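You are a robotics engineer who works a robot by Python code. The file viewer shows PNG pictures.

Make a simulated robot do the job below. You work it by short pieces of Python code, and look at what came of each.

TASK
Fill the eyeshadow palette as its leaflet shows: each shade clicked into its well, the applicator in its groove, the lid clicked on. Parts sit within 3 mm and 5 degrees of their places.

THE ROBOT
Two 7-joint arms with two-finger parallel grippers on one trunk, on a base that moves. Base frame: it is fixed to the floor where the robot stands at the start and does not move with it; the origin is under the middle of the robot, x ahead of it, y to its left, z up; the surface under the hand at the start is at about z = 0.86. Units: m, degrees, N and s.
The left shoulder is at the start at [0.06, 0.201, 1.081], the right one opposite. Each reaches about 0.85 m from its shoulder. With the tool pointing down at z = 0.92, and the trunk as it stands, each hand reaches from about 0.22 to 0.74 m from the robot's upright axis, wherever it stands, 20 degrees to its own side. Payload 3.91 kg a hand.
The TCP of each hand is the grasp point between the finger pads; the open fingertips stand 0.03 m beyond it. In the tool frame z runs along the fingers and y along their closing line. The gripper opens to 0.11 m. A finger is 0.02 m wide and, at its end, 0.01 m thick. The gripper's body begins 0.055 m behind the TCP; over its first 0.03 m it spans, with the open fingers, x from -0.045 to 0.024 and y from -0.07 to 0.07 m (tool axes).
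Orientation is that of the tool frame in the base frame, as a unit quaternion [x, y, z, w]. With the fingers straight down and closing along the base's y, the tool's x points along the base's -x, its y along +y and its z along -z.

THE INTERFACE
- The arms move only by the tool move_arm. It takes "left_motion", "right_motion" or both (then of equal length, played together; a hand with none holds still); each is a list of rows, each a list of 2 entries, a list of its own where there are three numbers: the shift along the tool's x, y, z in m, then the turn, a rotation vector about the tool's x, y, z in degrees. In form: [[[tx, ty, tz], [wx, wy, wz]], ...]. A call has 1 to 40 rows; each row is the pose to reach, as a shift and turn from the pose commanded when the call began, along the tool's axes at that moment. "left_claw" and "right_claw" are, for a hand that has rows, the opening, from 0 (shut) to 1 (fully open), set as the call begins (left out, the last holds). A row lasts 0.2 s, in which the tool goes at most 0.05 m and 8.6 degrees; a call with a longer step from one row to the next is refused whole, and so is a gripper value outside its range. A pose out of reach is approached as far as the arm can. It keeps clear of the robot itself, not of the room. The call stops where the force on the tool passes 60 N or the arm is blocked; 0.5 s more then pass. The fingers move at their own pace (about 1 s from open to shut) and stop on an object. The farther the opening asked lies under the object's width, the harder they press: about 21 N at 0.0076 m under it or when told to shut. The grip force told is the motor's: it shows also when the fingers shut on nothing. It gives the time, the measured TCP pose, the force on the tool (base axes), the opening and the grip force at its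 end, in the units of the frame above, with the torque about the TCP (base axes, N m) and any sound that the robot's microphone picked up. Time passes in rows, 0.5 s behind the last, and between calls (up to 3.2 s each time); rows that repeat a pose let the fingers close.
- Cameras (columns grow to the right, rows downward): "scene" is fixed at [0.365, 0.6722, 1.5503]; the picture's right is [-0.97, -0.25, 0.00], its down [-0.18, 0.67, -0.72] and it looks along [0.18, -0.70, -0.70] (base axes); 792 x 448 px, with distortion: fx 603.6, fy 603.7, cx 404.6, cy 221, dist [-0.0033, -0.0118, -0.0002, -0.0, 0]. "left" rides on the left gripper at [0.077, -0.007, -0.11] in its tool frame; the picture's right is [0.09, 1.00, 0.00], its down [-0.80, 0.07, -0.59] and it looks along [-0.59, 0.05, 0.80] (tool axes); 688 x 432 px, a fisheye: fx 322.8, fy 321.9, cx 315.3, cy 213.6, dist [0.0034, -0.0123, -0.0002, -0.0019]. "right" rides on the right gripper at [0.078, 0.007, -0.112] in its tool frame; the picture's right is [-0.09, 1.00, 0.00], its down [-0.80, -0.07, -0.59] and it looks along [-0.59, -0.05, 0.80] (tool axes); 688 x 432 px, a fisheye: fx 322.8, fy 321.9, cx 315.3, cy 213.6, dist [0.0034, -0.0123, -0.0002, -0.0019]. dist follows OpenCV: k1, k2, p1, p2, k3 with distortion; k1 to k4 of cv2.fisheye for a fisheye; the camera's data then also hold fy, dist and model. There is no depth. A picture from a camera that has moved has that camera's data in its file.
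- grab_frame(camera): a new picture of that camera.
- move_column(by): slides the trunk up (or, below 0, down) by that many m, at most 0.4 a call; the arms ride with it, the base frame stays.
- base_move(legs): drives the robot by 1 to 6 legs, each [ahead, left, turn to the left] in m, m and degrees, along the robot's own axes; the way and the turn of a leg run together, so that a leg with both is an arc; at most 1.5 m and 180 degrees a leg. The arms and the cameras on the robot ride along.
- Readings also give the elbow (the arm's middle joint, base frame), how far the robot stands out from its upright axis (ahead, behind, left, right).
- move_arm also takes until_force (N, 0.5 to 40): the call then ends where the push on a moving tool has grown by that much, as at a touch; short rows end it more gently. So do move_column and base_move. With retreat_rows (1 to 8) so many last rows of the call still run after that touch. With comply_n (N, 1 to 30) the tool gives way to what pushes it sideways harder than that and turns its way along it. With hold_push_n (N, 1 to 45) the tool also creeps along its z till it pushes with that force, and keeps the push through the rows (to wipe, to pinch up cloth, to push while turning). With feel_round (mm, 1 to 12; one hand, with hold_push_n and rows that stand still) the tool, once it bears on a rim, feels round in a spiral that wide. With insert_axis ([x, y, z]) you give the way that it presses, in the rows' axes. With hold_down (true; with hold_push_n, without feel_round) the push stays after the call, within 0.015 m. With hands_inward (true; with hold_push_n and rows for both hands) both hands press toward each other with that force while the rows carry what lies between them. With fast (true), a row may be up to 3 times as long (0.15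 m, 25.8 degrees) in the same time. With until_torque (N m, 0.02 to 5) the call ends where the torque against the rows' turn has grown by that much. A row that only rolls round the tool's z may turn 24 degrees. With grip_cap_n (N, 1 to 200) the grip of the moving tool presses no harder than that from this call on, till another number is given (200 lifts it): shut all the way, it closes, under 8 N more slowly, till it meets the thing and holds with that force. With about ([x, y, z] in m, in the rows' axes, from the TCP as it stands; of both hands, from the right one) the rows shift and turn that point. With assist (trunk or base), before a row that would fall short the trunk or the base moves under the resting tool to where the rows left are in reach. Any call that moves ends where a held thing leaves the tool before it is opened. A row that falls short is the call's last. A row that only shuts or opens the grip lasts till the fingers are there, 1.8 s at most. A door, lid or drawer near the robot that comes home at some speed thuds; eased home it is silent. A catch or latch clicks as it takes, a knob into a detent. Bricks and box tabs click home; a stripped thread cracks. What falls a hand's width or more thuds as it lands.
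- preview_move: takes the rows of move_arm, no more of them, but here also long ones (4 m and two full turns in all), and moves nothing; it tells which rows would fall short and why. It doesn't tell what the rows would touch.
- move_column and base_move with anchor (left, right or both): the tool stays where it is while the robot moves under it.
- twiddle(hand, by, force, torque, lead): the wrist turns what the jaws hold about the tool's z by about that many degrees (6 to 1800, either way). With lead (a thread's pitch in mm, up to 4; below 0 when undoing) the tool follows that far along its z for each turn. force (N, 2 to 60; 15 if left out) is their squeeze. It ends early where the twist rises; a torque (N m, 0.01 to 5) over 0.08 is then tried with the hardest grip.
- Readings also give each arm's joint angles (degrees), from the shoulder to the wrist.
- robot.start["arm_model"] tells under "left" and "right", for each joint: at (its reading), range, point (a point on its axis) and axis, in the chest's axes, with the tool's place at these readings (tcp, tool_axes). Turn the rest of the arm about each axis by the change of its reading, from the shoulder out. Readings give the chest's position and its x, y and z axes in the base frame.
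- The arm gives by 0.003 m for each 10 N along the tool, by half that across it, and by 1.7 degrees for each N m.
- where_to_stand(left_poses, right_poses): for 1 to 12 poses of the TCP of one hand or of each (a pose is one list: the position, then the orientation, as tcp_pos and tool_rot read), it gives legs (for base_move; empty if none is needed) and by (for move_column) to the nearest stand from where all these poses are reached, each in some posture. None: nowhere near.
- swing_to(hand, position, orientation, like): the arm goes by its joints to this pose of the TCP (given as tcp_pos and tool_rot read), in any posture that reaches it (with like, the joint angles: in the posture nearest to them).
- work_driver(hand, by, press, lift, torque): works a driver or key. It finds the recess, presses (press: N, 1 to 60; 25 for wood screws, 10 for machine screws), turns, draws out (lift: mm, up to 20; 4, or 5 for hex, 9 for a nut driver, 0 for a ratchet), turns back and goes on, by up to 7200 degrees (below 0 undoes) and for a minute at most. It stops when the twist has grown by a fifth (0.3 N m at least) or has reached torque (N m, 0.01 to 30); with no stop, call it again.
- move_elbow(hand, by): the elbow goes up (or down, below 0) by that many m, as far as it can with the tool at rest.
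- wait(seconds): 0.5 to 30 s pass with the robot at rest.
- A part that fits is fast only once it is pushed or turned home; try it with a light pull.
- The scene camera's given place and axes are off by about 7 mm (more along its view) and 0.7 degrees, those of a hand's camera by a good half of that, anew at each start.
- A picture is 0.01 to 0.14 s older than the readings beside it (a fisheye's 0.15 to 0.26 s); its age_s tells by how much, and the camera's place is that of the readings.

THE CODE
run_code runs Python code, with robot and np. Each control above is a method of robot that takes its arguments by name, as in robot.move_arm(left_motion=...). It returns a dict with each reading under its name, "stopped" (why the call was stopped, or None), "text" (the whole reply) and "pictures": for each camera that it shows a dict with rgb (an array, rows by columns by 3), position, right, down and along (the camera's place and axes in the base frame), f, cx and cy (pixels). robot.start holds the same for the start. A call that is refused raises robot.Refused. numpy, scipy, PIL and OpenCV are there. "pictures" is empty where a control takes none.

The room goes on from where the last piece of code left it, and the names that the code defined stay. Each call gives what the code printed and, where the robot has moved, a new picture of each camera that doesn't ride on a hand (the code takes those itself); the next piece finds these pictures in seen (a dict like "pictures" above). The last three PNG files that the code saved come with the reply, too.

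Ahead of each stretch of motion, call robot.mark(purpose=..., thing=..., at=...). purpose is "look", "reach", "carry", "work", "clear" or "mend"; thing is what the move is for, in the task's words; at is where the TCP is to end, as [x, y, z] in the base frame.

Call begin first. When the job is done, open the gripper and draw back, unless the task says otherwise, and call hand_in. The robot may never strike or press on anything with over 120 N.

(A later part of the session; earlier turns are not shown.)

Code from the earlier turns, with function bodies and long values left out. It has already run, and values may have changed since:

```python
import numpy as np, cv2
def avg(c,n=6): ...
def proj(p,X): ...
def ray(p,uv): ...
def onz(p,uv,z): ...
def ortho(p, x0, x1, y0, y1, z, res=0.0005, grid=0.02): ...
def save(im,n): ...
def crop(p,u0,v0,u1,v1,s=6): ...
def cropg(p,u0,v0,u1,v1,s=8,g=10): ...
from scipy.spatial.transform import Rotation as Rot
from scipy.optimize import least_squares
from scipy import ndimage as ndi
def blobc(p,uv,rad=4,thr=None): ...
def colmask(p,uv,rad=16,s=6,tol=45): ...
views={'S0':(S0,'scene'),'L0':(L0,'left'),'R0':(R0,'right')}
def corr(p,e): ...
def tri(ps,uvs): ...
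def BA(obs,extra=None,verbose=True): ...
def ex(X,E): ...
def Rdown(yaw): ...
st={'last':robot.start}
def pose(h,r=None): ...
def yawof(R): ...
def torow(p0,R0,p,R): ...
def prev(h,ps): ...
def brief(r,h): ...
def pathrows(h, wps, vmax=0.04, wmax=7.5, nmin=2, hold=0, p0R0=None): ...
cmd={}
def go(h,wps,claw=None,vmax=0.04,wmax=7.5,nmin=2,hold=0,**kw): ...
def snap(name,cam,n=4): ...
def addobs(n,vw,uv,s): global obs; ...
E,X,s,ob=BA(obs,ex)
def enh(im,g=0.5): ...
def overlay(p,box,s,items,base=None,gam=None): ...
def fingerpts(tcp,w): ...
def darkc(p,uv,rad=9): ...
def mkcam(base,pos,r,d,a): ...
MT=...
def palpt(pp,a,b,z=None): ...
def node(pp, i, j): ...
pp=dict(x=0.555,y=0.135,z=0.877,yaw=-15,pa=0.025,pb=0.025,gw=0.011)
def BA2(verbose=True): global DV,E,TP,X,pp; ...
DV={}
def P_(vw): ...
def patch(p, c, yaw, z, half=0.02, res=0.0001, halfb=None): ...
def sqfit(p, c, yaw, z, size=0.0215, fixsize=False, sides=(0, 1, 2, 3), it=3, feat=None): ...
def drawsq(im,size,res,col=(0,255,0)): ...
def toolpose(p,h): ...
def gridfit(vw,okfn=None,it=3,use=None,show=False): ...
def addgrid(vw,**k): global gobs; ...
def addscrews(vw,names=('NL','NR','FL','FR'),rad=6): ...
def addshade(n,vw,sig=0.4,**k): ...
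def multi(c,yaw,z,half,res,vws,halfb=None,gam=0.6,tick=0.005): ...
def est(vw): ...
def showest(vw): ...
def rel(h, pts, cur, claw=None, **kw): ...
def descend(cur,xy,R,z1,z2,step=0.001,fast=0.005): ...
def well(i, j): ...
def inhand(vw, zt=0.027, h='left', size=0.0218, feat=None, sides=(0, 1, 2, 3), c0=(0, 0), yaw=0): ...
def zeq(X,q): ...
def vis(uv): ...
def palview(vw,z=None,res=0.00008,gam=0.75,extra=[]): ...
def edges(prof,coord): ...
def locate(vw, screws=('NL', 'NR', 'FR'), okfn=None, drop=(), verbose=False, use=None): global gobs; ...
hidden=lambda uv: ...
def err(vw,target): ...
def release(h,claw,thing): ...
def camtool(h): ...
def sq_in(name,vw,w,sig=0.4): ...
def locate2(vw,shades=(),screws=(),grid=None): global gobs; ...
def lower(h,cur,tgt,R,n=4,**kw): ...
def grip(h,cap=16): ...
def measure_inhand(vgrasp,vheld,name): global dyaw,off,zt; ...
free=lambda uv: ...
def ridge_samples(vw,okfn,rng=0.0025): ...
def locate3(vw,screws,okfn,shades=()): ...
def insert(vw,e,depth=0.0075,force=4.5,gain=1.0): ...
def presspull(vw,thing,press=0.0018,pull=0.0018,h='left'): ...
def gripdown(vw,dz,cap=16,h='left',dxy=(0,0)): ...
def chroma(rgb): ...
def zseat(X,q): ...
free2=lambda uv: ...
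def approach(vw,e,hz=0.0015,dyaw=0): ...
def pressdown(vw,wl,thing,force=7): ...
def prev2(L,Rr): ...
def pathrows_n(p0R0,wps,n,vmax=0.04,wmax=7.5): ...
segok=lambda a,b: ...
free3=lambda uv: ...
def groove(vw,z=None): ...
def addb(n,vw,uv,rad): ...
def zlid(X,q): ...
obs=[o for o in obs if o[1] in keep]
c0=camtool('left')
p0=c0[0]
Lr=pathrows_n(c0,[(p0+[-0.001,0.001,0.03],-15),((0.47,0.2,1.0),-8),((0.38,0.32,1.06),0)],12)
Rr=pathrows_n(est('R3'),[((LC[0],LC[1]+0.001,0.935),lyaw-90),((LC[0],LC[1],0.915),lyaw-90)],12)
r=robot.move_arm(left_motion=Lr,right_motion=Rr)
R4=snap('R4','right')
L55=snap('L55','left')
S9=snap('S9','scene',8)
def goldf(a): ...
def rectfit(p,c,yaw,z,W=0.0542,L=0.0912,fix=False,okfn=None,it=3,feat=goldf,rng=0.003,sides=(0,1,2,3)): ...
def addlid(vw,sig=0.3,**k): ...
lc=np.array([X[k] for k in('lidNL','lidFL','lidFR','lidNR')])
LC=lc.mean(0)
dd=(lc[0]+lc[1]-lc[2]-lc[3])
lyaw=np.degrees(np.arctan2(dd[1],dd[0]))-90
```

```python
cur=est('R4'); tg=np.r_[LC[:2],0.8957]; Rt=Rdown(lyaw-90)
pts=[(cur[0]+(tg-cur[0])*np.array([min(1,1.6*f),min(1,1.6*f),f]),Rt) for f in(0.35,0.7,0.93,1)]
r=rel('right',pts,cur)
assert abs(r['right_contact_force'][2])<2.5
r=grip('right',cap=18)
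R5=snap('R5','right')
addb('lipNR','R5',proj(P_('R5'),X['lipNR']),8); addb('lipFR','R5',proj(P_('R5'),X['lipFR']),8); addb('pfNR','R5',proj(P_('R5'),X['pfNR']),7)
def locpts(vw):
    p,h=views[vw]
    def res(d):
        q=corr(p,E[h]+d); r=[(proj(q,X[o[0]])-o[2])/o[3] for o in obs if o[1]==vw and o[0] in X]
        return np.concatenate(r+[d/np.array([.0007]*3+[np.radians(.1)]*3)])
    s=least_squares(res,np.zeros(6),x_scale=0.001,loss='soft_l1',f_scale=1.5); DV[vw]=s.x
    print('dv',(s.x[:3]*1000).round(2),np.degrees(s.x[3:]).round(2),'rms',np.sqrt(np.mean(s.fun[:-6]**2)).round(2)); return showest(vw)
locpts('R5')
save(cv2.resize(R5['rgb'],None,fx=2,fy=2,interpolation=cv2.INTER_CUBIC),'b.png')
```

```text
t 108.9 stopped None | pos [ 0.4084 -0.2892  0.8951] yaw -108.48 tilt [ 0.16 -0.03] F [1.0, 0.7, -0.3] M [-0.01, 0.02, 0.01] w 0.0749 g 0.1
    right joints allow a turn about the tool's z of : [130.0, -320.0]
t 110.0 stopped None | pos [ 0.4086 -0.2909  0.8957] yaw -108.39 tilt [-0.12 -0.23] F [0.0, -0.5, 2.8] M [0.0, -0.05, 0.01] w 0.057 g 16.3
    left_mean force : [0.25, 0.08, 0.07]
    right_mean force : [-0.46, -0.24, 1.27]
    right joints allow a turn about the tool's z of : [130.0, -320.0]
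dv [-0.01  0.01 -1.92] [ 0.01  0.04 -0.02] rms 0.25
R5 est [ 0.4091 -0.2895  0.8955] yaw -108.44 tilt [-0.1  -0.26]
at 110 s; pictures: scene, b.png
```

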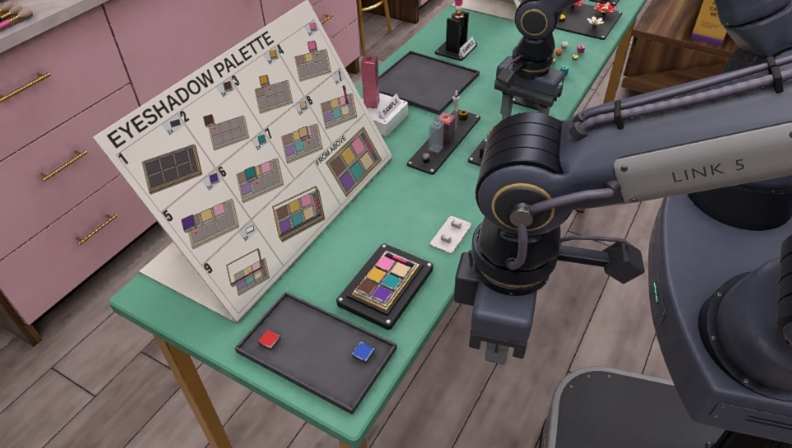

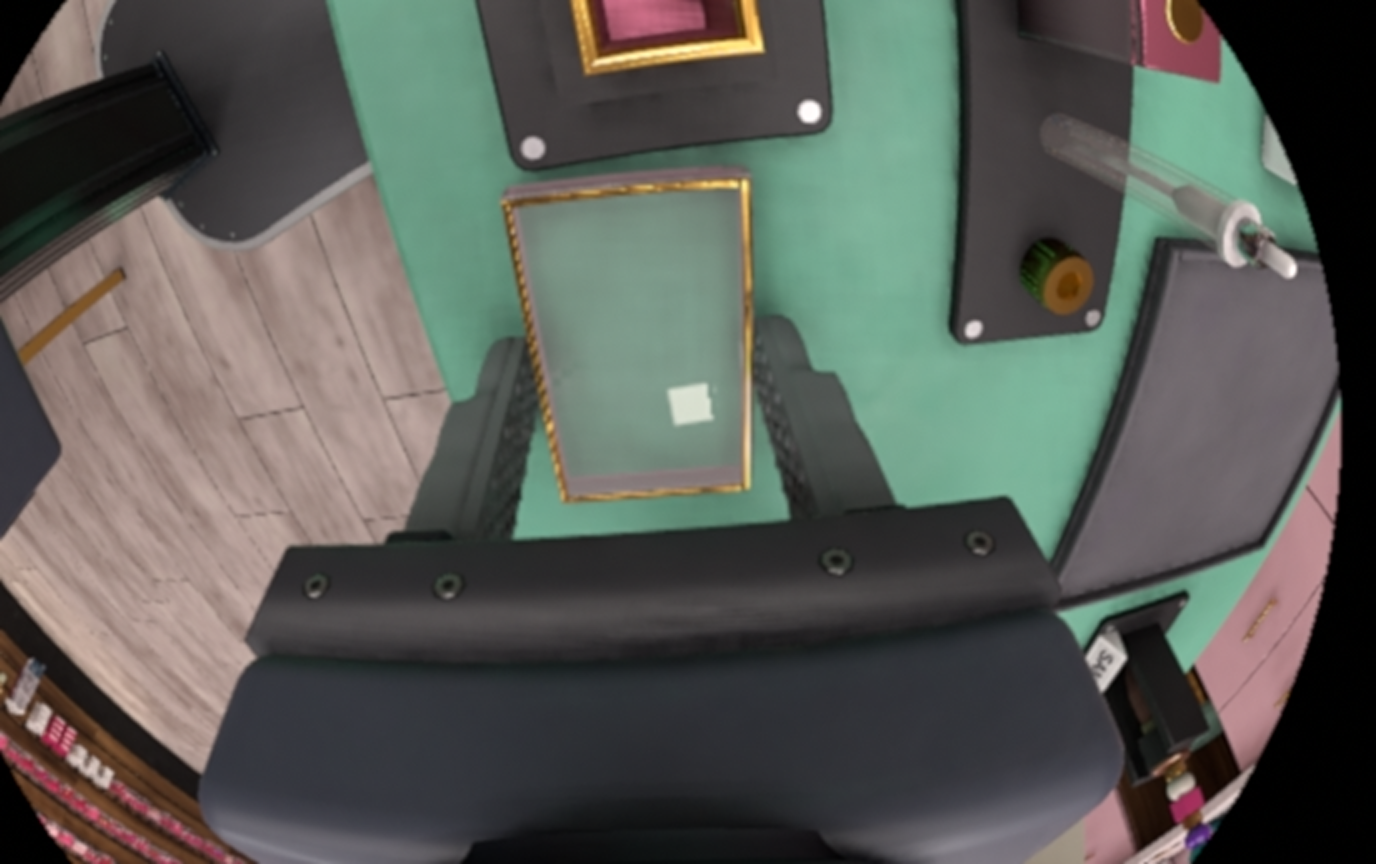

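```python
print('lipstick top',tri([P_('R1'),P_('S5')],[(196,168),(496.5,131.5)]))
def toolcam(vw,h):
    m=corr(MT[h],E[h]); F=np.diag([-1,1,-1]); q=dict(m); q['rgb']=views[vw][0]['rgb']
    for k in('position','right','down','along'): q[k]=F@m[k]
    return q
f=rectfit(P_('R5'),LC,lyaw,LC[2]); print('world',f)
t,R=est('R5'); lid_t=R.inv().apply(np.r_[f[0],LC[2]]-t); lid_R=R.inv()*Rot.from_euler('z',f[1],degrees=True); print('lid top in tool',lid_t)
zl=lid_t[2]; fin=rectfit(toolcam('R5','right'),(-lid_t[0],lid_t[1]),90,-zl); print('tool',fin)
PC=palpt(pp,0,-0.0057)
Rp=Rot.from_euler('z',pp['yaw'],degrees=True)*lid_R.inv()
tg=np.r_[PC[:2],pp['z']+0.009+0.012]-Rp.apply(lid_t); print(tg,yawof(Rp))
robot.mark(purpose='carry',thing='lid',at=[round(tg[0],4),round(tg[1],4),0.911])
p0=t
Rr=pathrows_n((t,R),[(p0+[0,0,0.045],R),(p0+[0.001,0.035,0.09],R),((0.44,-0.11,0.995),-106.5),(tg+[-0.012,-0.025,0.035],Rp),(tg,Rp)],19)
Rr.append(Rr[-1]); Lr=[[[0,0,0],[0,0,0]]]*len(Rr)
print(robot.preview_move(left_motion=Lr,right_motion=Rr)['text'])
print(np.round([t+R.apply(x[0]) for x in Rr],3))
```

```text
lipstick top [ 0.44739163 -0.20745923  0.91345027]
world (array([ 0.40956749, -0.28803203]), np.float64(-18.523600189806004), np.float64(0.05403008800322263), np.float64(0.0909810133774525), np.float64(7.049699677423414e-05), 88)
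lid top in tool [ 1.64697304e-03 -5.23171709e-05  2.53156516e-02]
tool (array([-1.71784716e-03, -5.08405905e-05]), np.float64(89.94193801214331), np.float64(0.0540318498292136), np.float64(0.09071445598535154), np.float64(6.485253964367383e-05), 88)
[0.55273741 0.1317031  0.92665255] -104.63258417863752
every row is in reach
[[ 0.409 -0.289  0.912]
 [ 0.409 -0.289  0.931]
 [ 0.409 -0.287  0.953]
 [ 0.41  -0.269  0.978]
 [ 0.411 -0.245  0.987]
 [ 0.415 -0.217  0.99 ]
 [ 0.421 -0.183  0.993]
 [ 0.43  -0.146  0.994]
 [ 0.44  -0.11   0.995]
 [ 0.452 -0.075  0.994]
 [ 0.466 -0.041  0.992]
 [ 0.482 -0.007  0.989]
 [ 0.498  0.025  0.984]
 [ 0.513  0.054  0.978]
 [ 0.526  0.078  0.972]
 [ 0.536  0.098  0.965]
 [ 0.544  0.113  0.957]
 [ 0.549  0.124  0.941]
 [ 0.553  0.132  0.927]
 [ 0.553  0.132  0.927]]
at 110 s; pictures: scene
```

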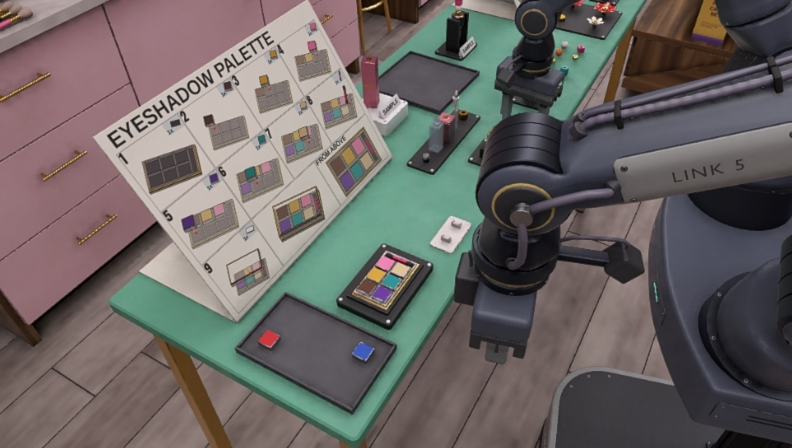

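```python
r=robot.move_arm(left_motion=Lr,right_motion=Rr,left_claw=1.0); st['last']=r; cmd.clear(); brief(r,'right'); print(r['right_joint angles'])
R6=snap('R6','right',6)
save(cv2.resize(R6['rgb'],None,fx=2,fy=2,interpolation=cv2.INTER_CUBIC),'b.png')
save(enh(cropg(R6,225,50,425,265,6),0.8),'a.png')
```

```text
t 115.0 stopped None | pos [0.554  0.1321 0.9279] yaw -104.70 tilt [-0.34 -0.12] F [0.1, 0.1, -0.1] M [0.01, 0.0, -0.04] w 0.0569 g 16.6
    left joints allow a turn about the tool's z of : [170.0, -170.0]
    right joints allow a turn about the tool's z of : [40.0, -330.0]
[-40.3, 74.7, -17.0, 46.7, -0.2, 71.0, 138.9]
at 115 s; pictures: scene, b.png, a.png
```

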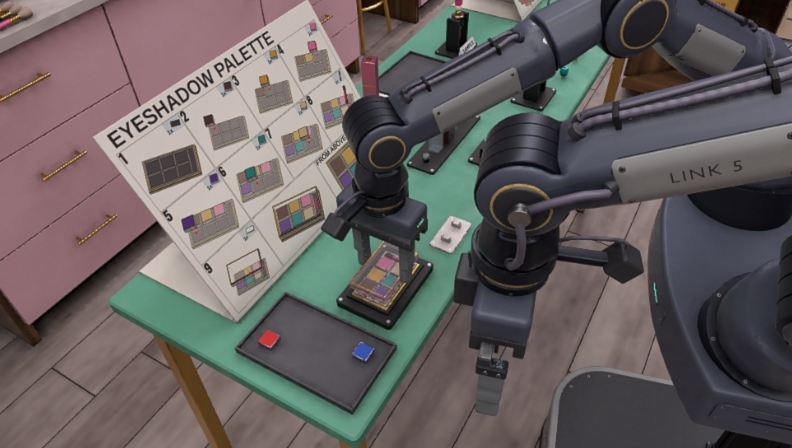

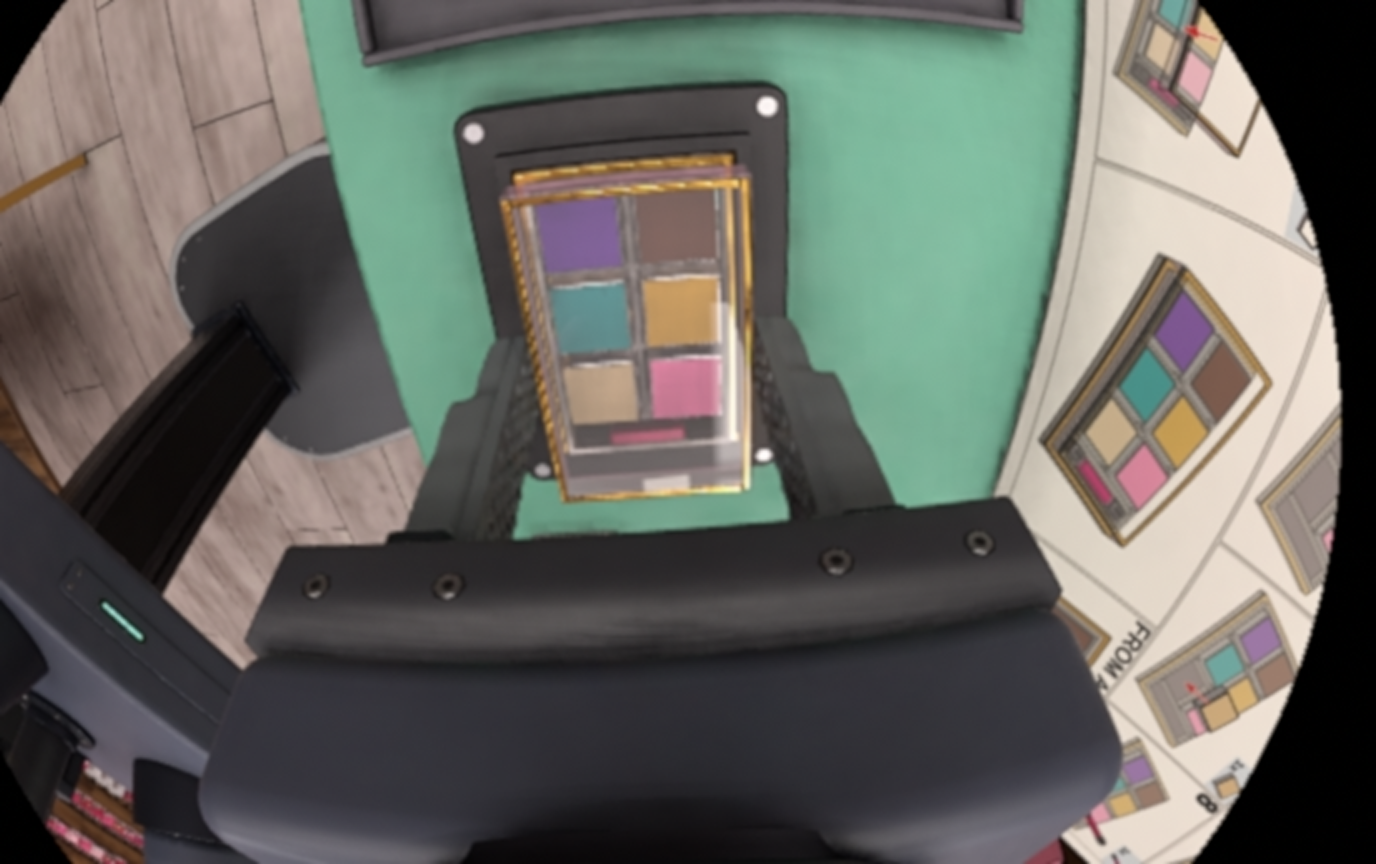

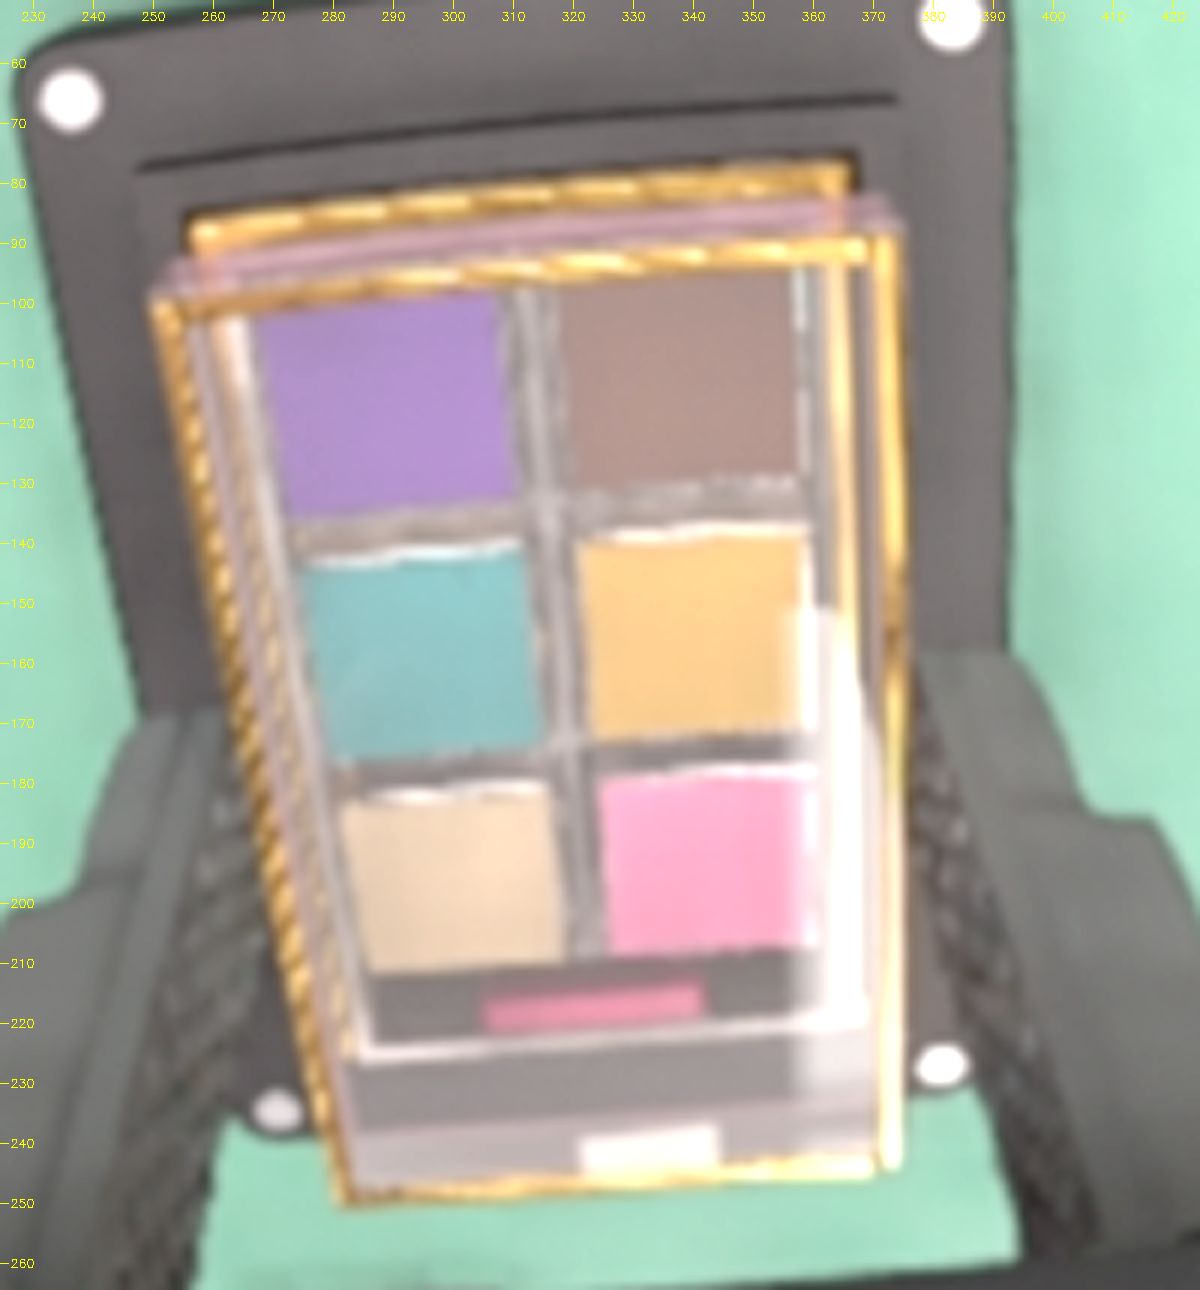

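```python
for n,uv in dict(NL=(236.3,66),FL=(383,53),NR=(270.8,234.8),FR=(381.5,227)).items(): addb(n,'R6',uv,7 if n[1]=='L' else 5)
addlid('R5') if False else None
s=BA2(False); print(E['right'],pp)
for v in('R4','R5','R6'): showest(v); print('   dv',(DV[v][:3]*1000).round(2),np.degrees(DV[v][3:]).round(2))
print([(n,(proj(P_('R6'),X[n])-[o[2] for o in obs if o[0]==n and o[1]=='R6'][0]).round(2)) for n in('NL','FL','NR','FR')])
LC=np.mean([X[k] for k in('lidNL','lidFL','lidFR','lidNR')],0)
f=rectfit(P_('R5'),LC,lyaw,LC[2]); t,R=est('R5'); lid_t=R.inv().apply(np.r_[f[0],LC[2]]-t); lid_R=R.inv()*Rot.from_euler('z',f[1],degrees=True); print('world',f,lid_t)
SC=np.mean([X[k] for k in('NL','FL','NR','FR')],0); dd=X['NL']+X['FL']-X['NR']-X['FR']; syaw=np.degrees(np.arctan2(dd[1],dd[0]))-90; PC=palpt(pp,0,-0.0057); print('screw centre',SC,syaw,'PC',PC,pp['yaw'])
Rp_=Rot.from_euler('z',-pp['yaw'],degrees=True); Rpal=Rp_.inv()
def liderr(vw):
    t,R=est(vw); RL=R*lid_R; b=t+R.apply(lid_t)+RL.apply([0,0,-0.009]); e=Rp_.apply(b-PC); rv=np.degrees((Rp_*RL).as_rotvec())
    print('lid bottom err a,b,z mm',(e*1000).round(2),'rot about a,b,z',rv.round(2)); return e,rv
e,rv=liderr('R6')
for v in('R5','R6'): print(v,rectfit(toolcam(v,'right'),(-lid_t[0],lid_t[1]),90,-lid_t[2],rng=0.002))
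def lidview(vw,z,res=0.00009):
    im=np.ascontiguousarray(enh(patch(P_(vw),PC,pp['yaw'],z,0.036,res,0.06),0.85)); h,w=im.shape[:2]
    return im,h,w
def lidpics(vw):
    t,R=est(vw); ztop=(t+R.apply(lid_t))[2]; out=[]
    for z,(A,B) in((pp['z'],(0.0253,0.0436)),(ztop,(0.027,0.0454))):
        im,h,w=lidview(vw,z); res=0.00009
        cv2.rectangle(im,(int(w/2-B/res),int(h/2-A/res)),(int(w/2+B/res),int(h/2+A/res)),(0,0,255),1); out.append(im)
    return np.vstack(out)
save(lidpics('R6'),'a.png')
```

```text
[-0.00282299 -0.00317674 -0.00856412  0.00021895 -0.00124513  0.00456709] {'x': np.float64(0.5544730705195975), 'y': np.float64(0.13870859632097804), 'z': np.float64(0.8804645051605963), 'yaw': np.float64(-14.731093443377473), 'pa': np.float64(0.025294042963358562), 'pb': np.float64(0.025259638494752625), 'gw': np.float64(0.01169092036589126)}
R4 est [ 0.409  -0.2879  0.9159] yaw -107.96 tilt [ 0.26 -0.06]
   dv [ 0.16 -0.8   0.46] [ 0.05  0.03 -0.04]
R5 est [ 0.409  -0.2898  0.8949] yaw -108.45 tilt [-0.09 -0.26]
   dv [ 0.03 -0.08 -1.19] [ 0.02  0.03 -0.01]
R6 est [0.5541 0.1321 0.9282] yaw -104.74 tilt [-0.38 -0.2 ]
   dv [ 0.05 -0.31  0.38] [ 0.04 -0.    0.02]
[('NL', array([ 0.03, -0.05])), ('FL', array([0.  , 0.16])), ('NR', array([ 0.13, -0.13])), ('FR', array([-0.17, -0.11]))]
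world (array([ 0.4094882 , -0.28832995]), np.float64(-18.580595769379176), np.float64(0.05398688446528489), np.float64(0.09085422042519242), np.float64(6.70093448400809e-05), 86) [ 1.67936350e-03 -3.32191826e-05  2.53070121e-02]
screw centre [0.5531589  0.13309462 0.87161344] -14.86928092461308 PC [0.55302366 0.13319596 0.88046451] -14.731093443377473
lid bottom err a,b,z mm [ 1.06  0.79 13.45] rot about a,b,z [-0.02  0.31 -0.14]
R5 (array([-1.72845928e-03, -3.85961794e-05]), np.float64(89.89583443014526), np.float64(0.05400512682702306), np.float64(0.09061929254342524), np.float64(6.414028611462995e-05), 88)
R6 (array([-1.66874308e-03, -9.93931703e-05]), np.float64(89.8530538692949), np.float64(0.05409585737753389), np.float64(0.09064991018828039), np.float64(6.181697481827686e-05), 88)
at 115 s; pictures: a.png
```

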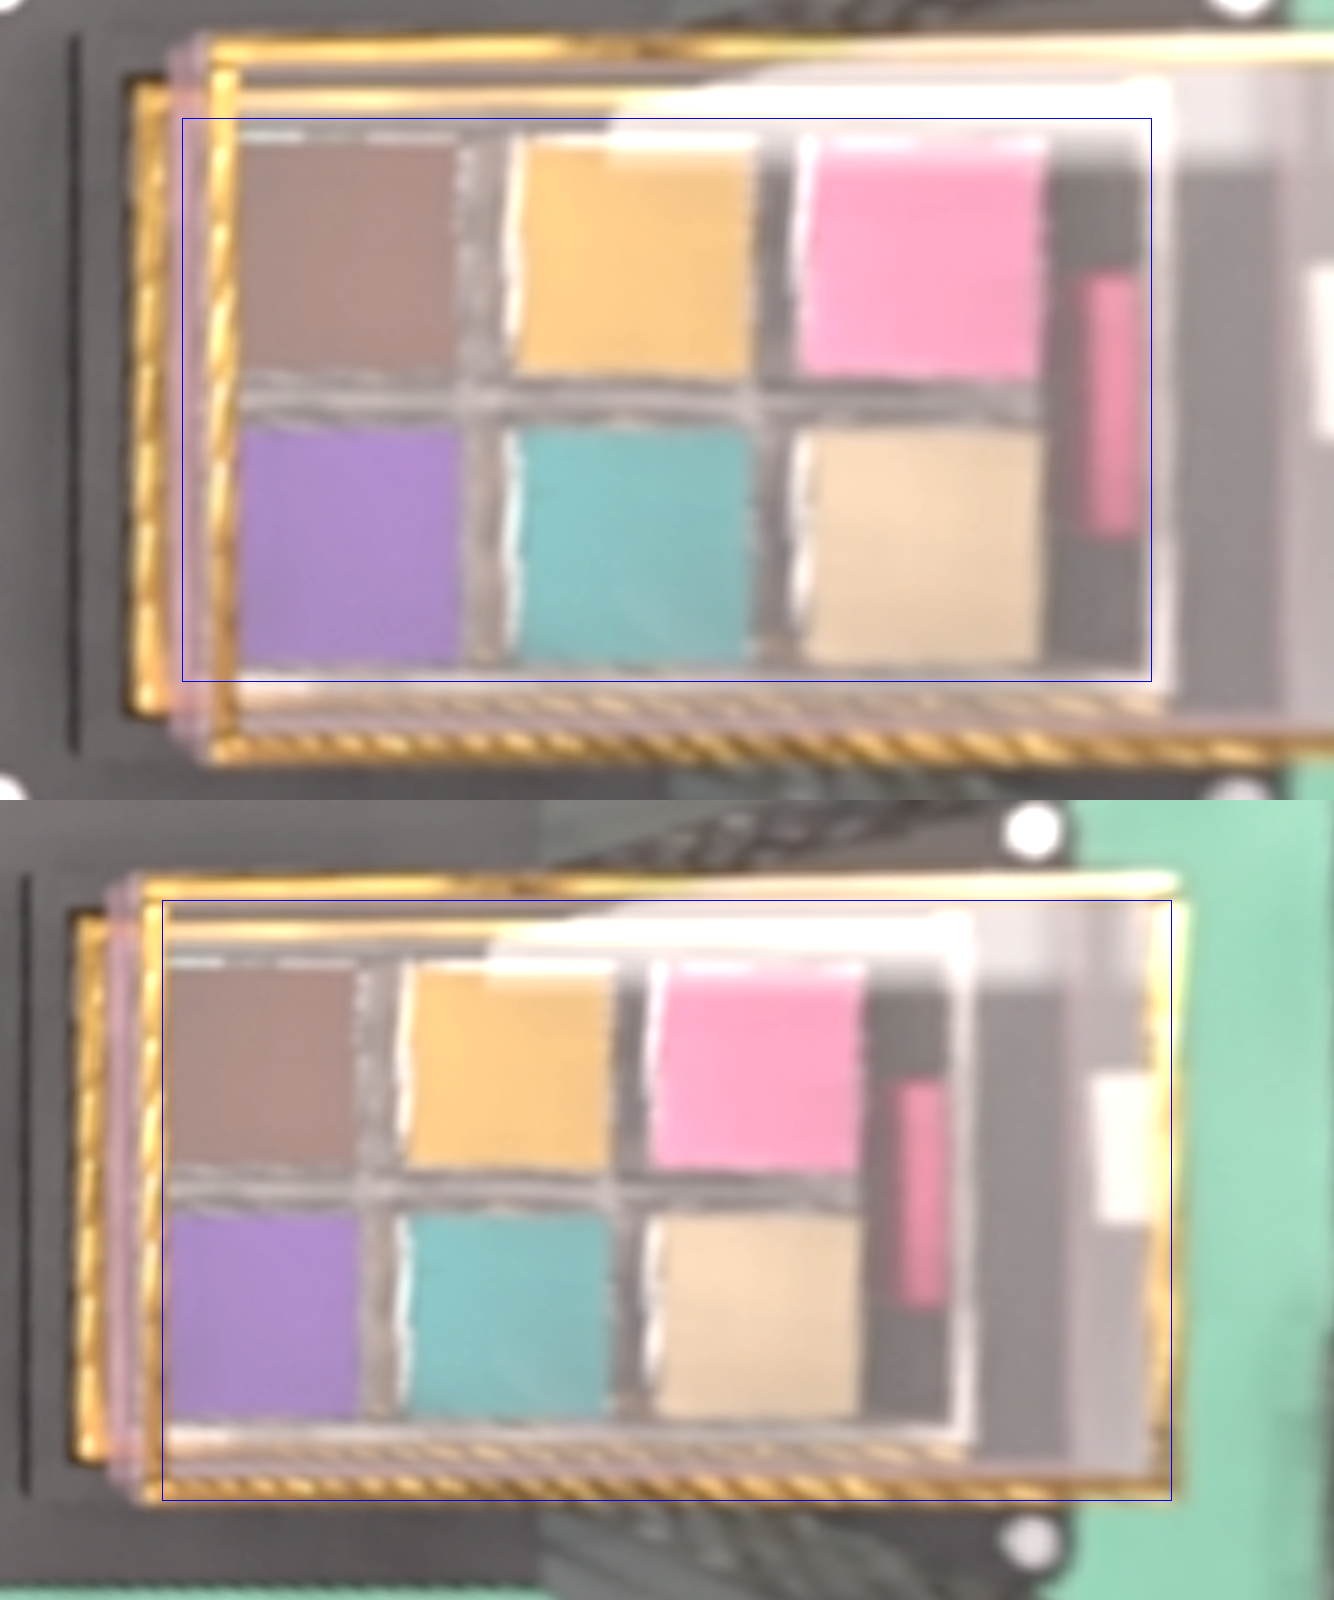

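```python
PC=(PC+np.r_[SC[:2],PC[2]])/2
def lidmove(vw,e,rv,zs,gain=1.0,**kw):
    cur=est(vw); dR=Rot.from_rotvec(-Rpal.apply(np.radians(rv))); R1=dR*cur[1]
    lb=lid_t+np.array([0,0,0.009]); comp=cur[1].apply(lb)-R1.apply(lb)
    c=-Rpal.apply([e[0]*gain,e[1]*gain,0])+comp
    return rel('right',[(cur[0]+c*f+[0,0,-dz],R1) for f,dz in zs],cur,**kw)
e,rv=liderr('R6'); D=e[2]-0.002
r=lidmove('R6',e,rv+[0,0,0.07],[(0.7,D*0.4),(1,D*0.78),(1,D*0.97),(1,D)])
R7=snap('R7','right',6)
def locscrews(vw):
    for n in('NL','FL','NR','FR'):
        uv=proj(P_(vw),X[n]); 
        try:
            c=blobc(views[vw][0],uv,7 if n[1]=='L' else 5); print(n,(c-uv).round(1),end=' '); addobs(n,vw,c,0.3)
        except Exception as ex: print(n,'fail')
    return locpts(vw)
locscrews('R7'); e,rv=liderr('R7')
save(lidpics('R7'),'a.png'); save(enh(cropg(R7,225,50,425,265,5),0.8),'b.png')
```

```text
lid bottom err a,b,z mm [ 0.98  0.82 13.45] rot about a,b,z [-0.02  0.31 -0.14]
t 116.1 stopped None | pos [0.5511 0.1309 0.9166] yaw -104.70 tilt [ 0.14 -0.18] F [-0.4, -0.2, 0.7] M [0.01, 0.02, 0.01] w 0.0569 g 16.2
    right joints allow a turn about the tool's z of : [40.0, -330.0]
NL [-0.1 -1.2] FL [-0.4 -1.6] NR [-0.1 -0.9] FR [-0.3 -0.8] dv [0.14 0.61 0.18] [-0.01 -0.01  0.01] rms 0.51
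R7 est [0.5519 0.1303 0.9172] yaw -104.66 tilt [ 0.15 -0.11]
lid bottom err a,b,z mm [-0.39 -1.33  2.42] rot about a,b,z [ 0.2  -0.18 -0.06]
at 116 s; pictures: scene, a.png, b.png
```

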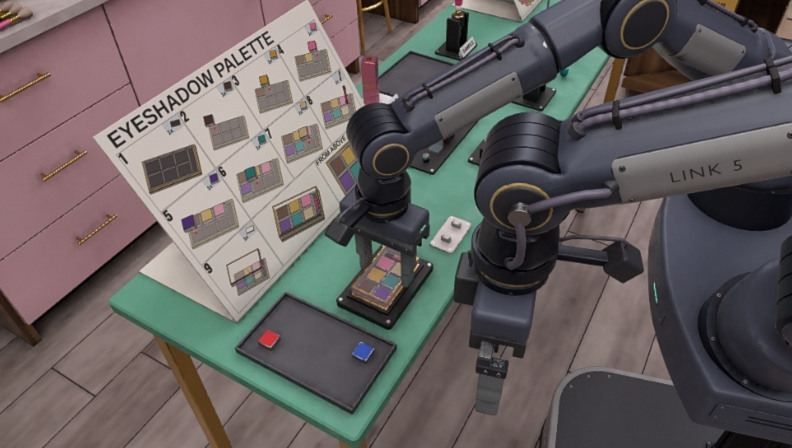

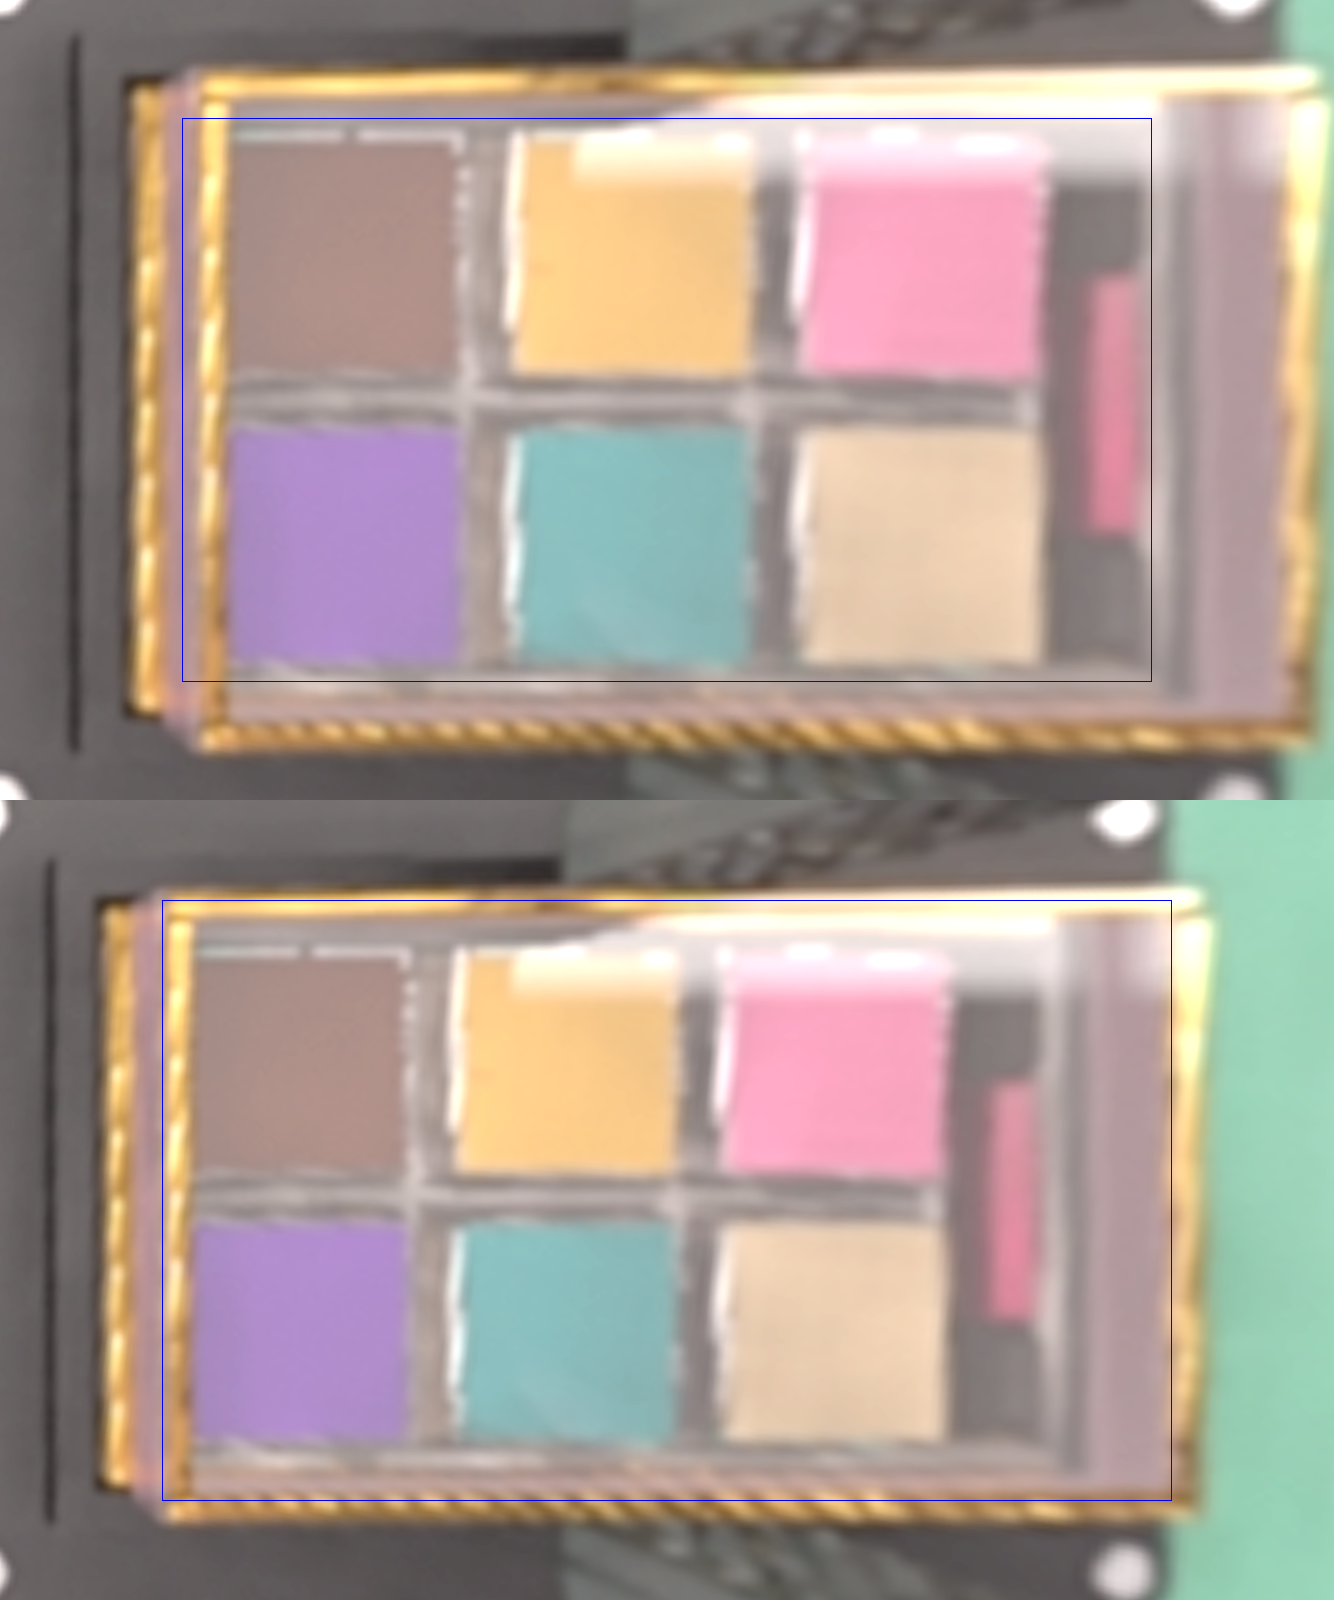

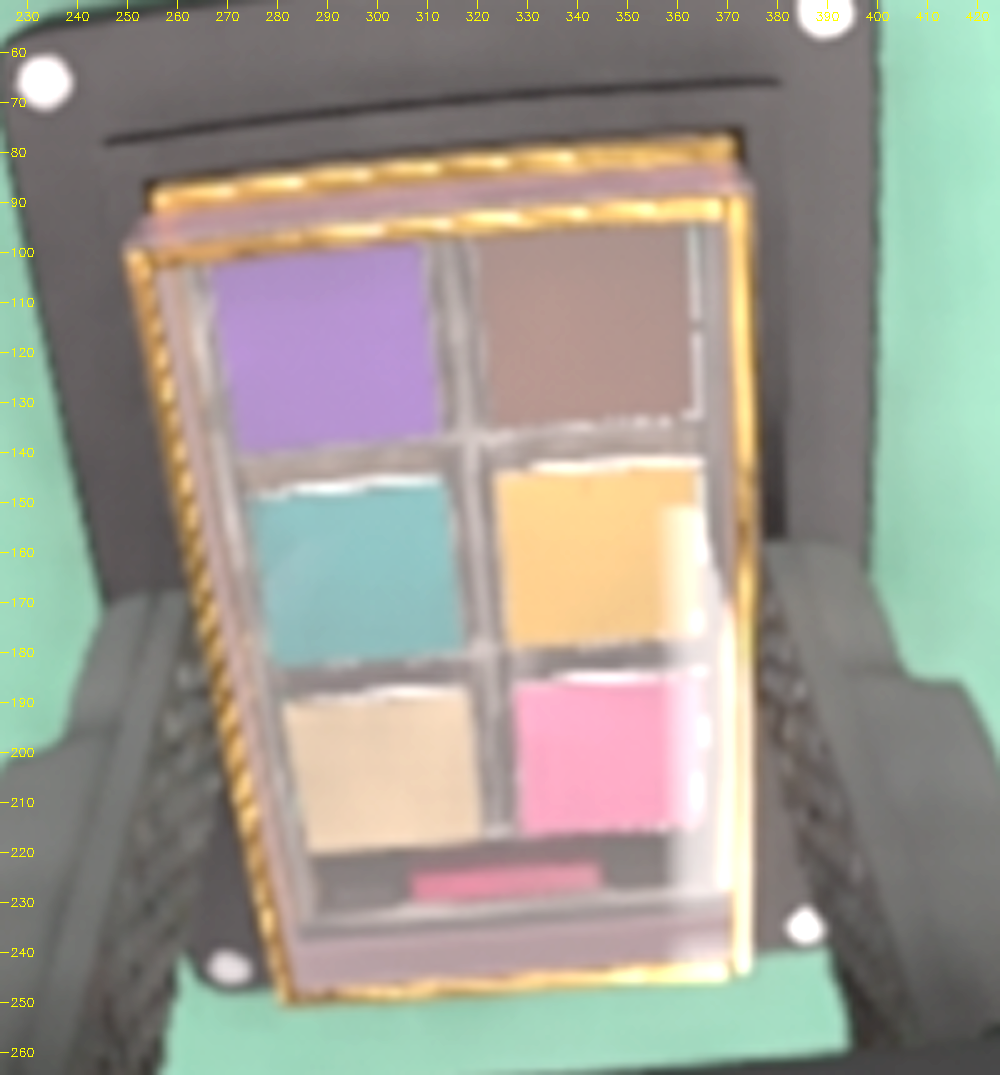

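```python
def chk(vw):
    t,R=est(vw); top=t+R.apply(lid_t)
    for sides in((0,1,2,3),):
        f=rectfit(P_(vw),top,pp['yaw'],top[2],rng=0.002); print('lid',(Rp_.apply(np.r_[f[0]-PC[:2],0])*1000).round(2),round(f[1]-pp['yaw'],2),f[2:])
    p=P_(vw)
    # long edges one by one
    im=patch(p,PC,pp['yaw'],top[2],0.036,0.0001,0.06).astype(float); g=im[...,0]-im[...,2]; aa=36-0.1*np.arange(im.shape[0])-.05
    for b in(40,25,10,-5,-20,-35):
        col=int((60-b)*10); pr=g[:,col-40:col+40].mean(1); out=[]
        for lo,hi in((24.5,30),(-30.5,-24.5)):
            m=(aa>lo)&(aa<hi); w=np.clip(pr[m]-(pr[m].max()+pr[m].min())/2,0,None); out.append((w*aa[m]).sum()/w.sum())
        print(b,np.round(out,2),round(np.mean(out),2))
    im=patch(p,PC,pp['yaw'],pp['z']+0.0045,0.036,0.0001,0.06).astype(float); ch=im.max(2)-im.min(2)
    for b in(30,5,-19):
        col=int((60-b)*10); pr=ndi.gaussian_filter1d(ch[:,col-50:col+50].mean(1),2); gr=np.gradient(pr); m=np.abs(aa)<5
        print('gap between rows at b',b,aa[m][np.argmin(gr[m])].round(2),aa[m][np.argmax(gr[m])].round(2))
chk('R7'); chk('R6')
```

```text
lid [-0.48 -1.34  0.  ] -0.1 (np.float64(0.054068556122693276), np.float64(0.090623756705465), np.float64(7.126375150976684e-05), 88)
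40 [ 26.49 -27.68] -0.6
25 [ 26.69 -27.52] -0.42
10 [ 26.72 -27.5 ] -0.39
-5 [ 26.43 -27.42] -0.49
-20 [ 26.04 -27.47] -0.72
-35 [ 26.32 -27.6 ] -0.64
gap between rows at b 30 2.65 -2.55
gap between rows at b 5 2.55 -2.65
gap between rows at b -19 2.45 -2.55
lid [0.93 0.73 0.  ] -0.13 (np.float64(0.05410770808981604), np.float64(0.09094856564776597), np.float64(5.9721593394846416e-05), 88)
40 [ 27.82 -26.19] 0.81
25 [ 28.04 -26.04] 1.0
10 [ 28.18 -26.1 ] 1.04
-5 [ 28.04 -26.07] 0.99
-20 [ 27.89 -26.13] 0.88
-35 [ 27.87 -26.2 ] 0.84
gap between rows at b 30 2.65 -2.65
gap between rows at b 5 2.45 -2.75
gap between rows at b -19 2.35 -2.55
at 116 s; pictures: none, as the robot has not moved
```

```python
r=lidmove('R7',np.array([-0.00042,-0.0012,0]),np.zeros(3),[(1,0.0009),(1,0.0013),(1,0.0013)])
R8=snap('R8','right',6)
locscrews('R8'); e,rv=liderr('R8')
save(lidpics('R8'),'a.png')
```

```text
t 116.9 stopped None | pos [0.5513 0.1309 0.9149] yaw -104.79 tilt [ 0.05 -0.25] F [-0.2, -0.4, 0.0] M [0.02, 0.03, -0.01] w 0.0569 g 17.1
    right joints allow a turn about the tool's z of : [40.0, -330.0]
NL [-1.4 -1.9] FL [-1.4 -2.2] NR [-1.2 -1.6] FR [-0.7 -1.3] dv [0.66 0.86 0.43] [-0.04  0.01  0.  ] rms 0.4
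R8 est [0.5529 0.1318 0.916 ] yaw -104.73 tilt [ 0.03 -0.27]
lid bottom err a,b,z mm [0.23 0.2  1.23] rot about a,b,z [ 0.02 -0.11 -0.13]
at 117 s; pictures: scene, a.png
```

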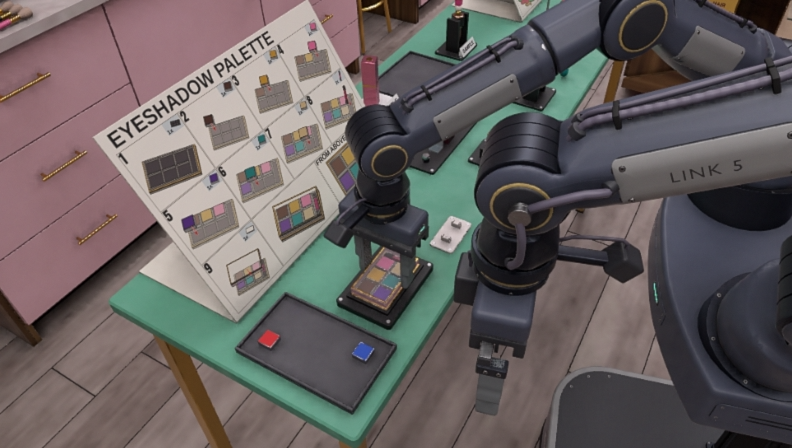

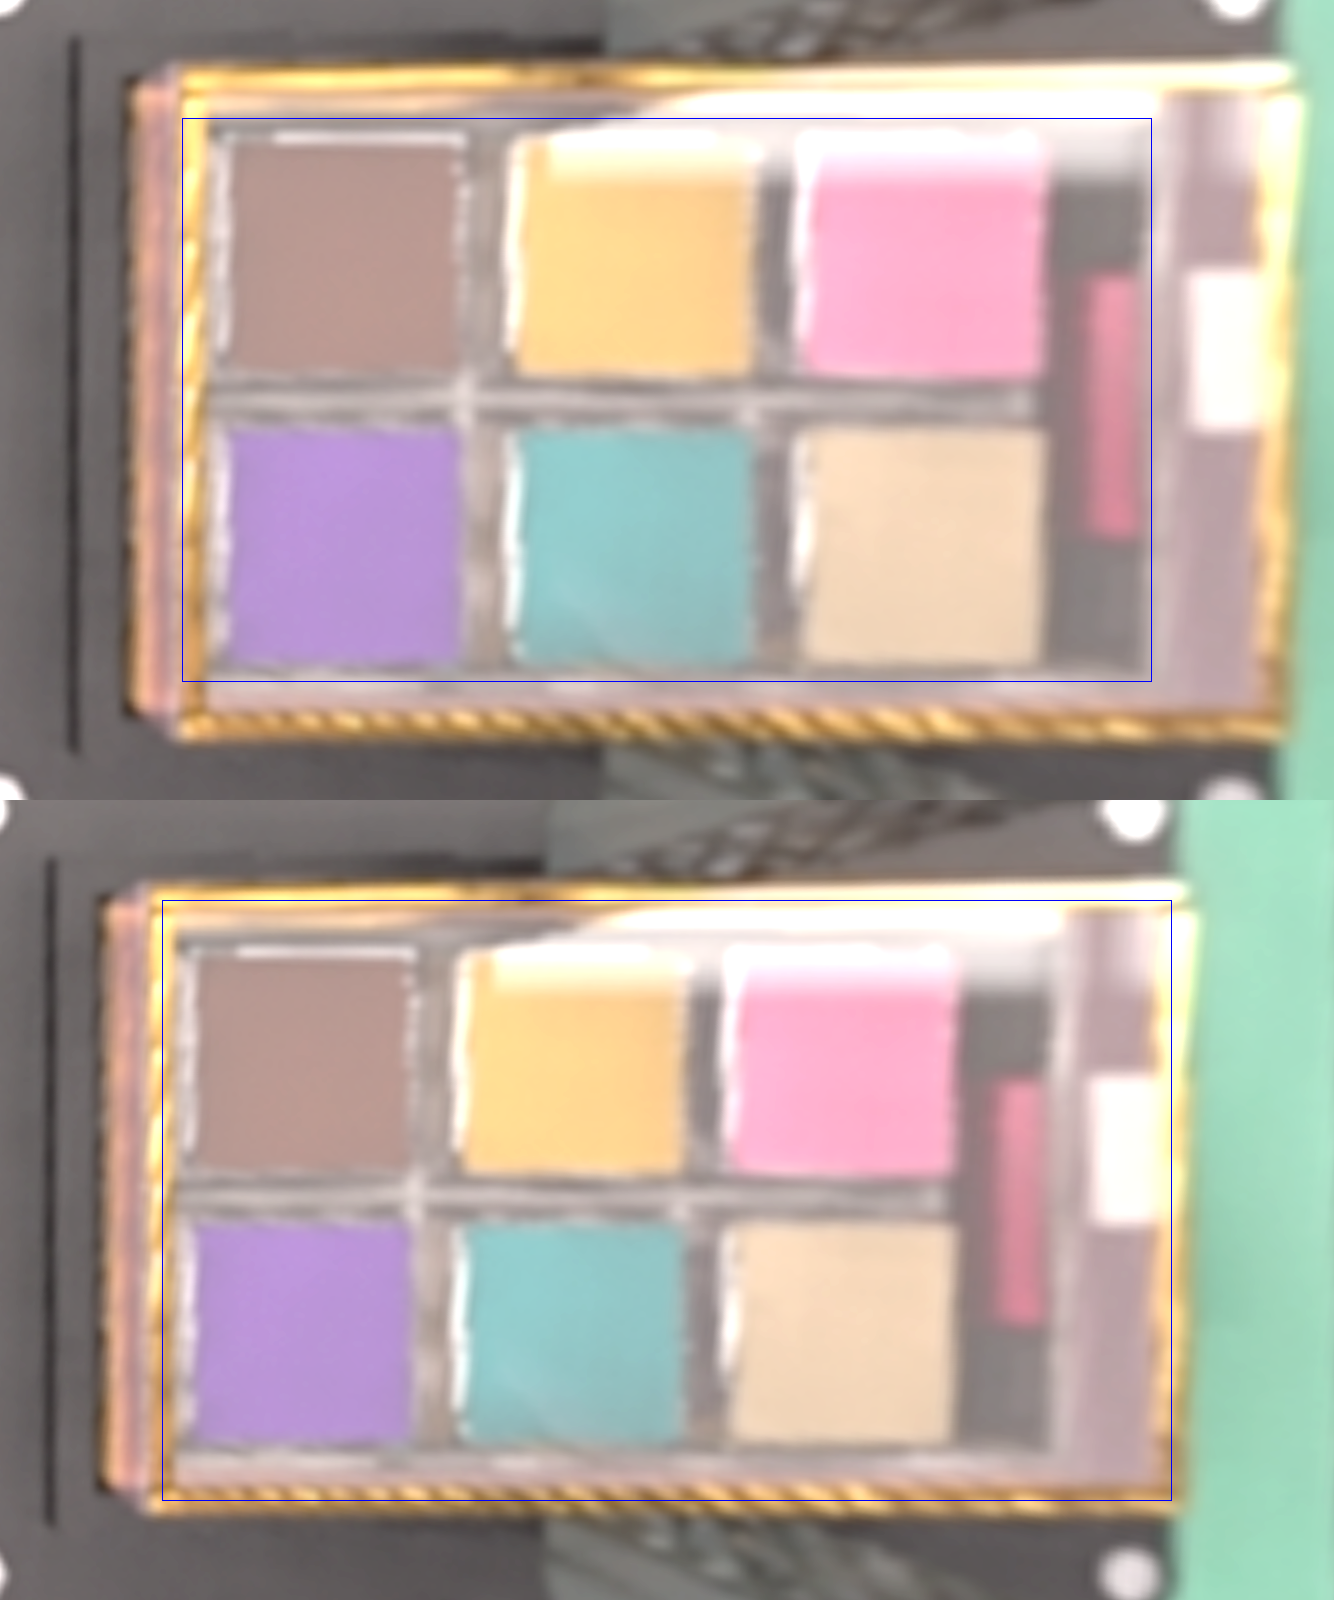

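```python
r=lidmove('R8',np.array([0.0002,0.0002,0]),np.zeros(3),[(1,d) for d in np.arange(0.0008,0.0105,0.001)],until_force=3.5)
R9=snap('R9','right',6)
locscrews('R9'); e,rv=liderr('R9')
print(rectfit(toolcam('R9','right'),(-lid_t[0],lid_t[1]),90,-lid_t[2],rng=0.002))
save(lidpics('R9'),'a.png')
```

```text
t 118.2 stopped stopped in row 4 (right hand): the force on the tool changed by as much as was asked; the commanded pose now lies on the row's line, as far along as the tool got | pos [0.5513 0.1307 0.9145] yaw -104.70 tilt [ 0.14 -0.18] F [0.6, 0.7, 0.8] M [0.04, 0.04, 0.01] w 0.0569 g 16.0
    right joints allow a turn about the tool's z of : [40.0, -330.0]
    stopped in row 4 (right hand) : the force on the tool changed by as much as was asked; the commanded pose now lies on the row's line, as far along as the tool got
NL [-1.9 -2.1] FL [-1.2 -2.7] NR [-1.4 -0.8] FR [-0.8 -0.8] dv [0.68 0.71 1.21] [-0.01  0.03  0.02] rms 0.37
R9 est [0.553  0.1313 0.9149] yaw -104.72 tilt [ 0.09 -0.23]
lid bottom err a,b,z mm [ 0.4  -0.19  0.13] rot about a,b,z [ 0.08 -0.15 -0.12]
(array([-0.00171343, -0.00014792]), np.float64(89.85910497051886), np.float64(0.0539318764049455), np.float64(0.09055870026744837), np.float64(8.038968066153162e-05), 86)
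at 118 s; pictures: scene, a.png
```

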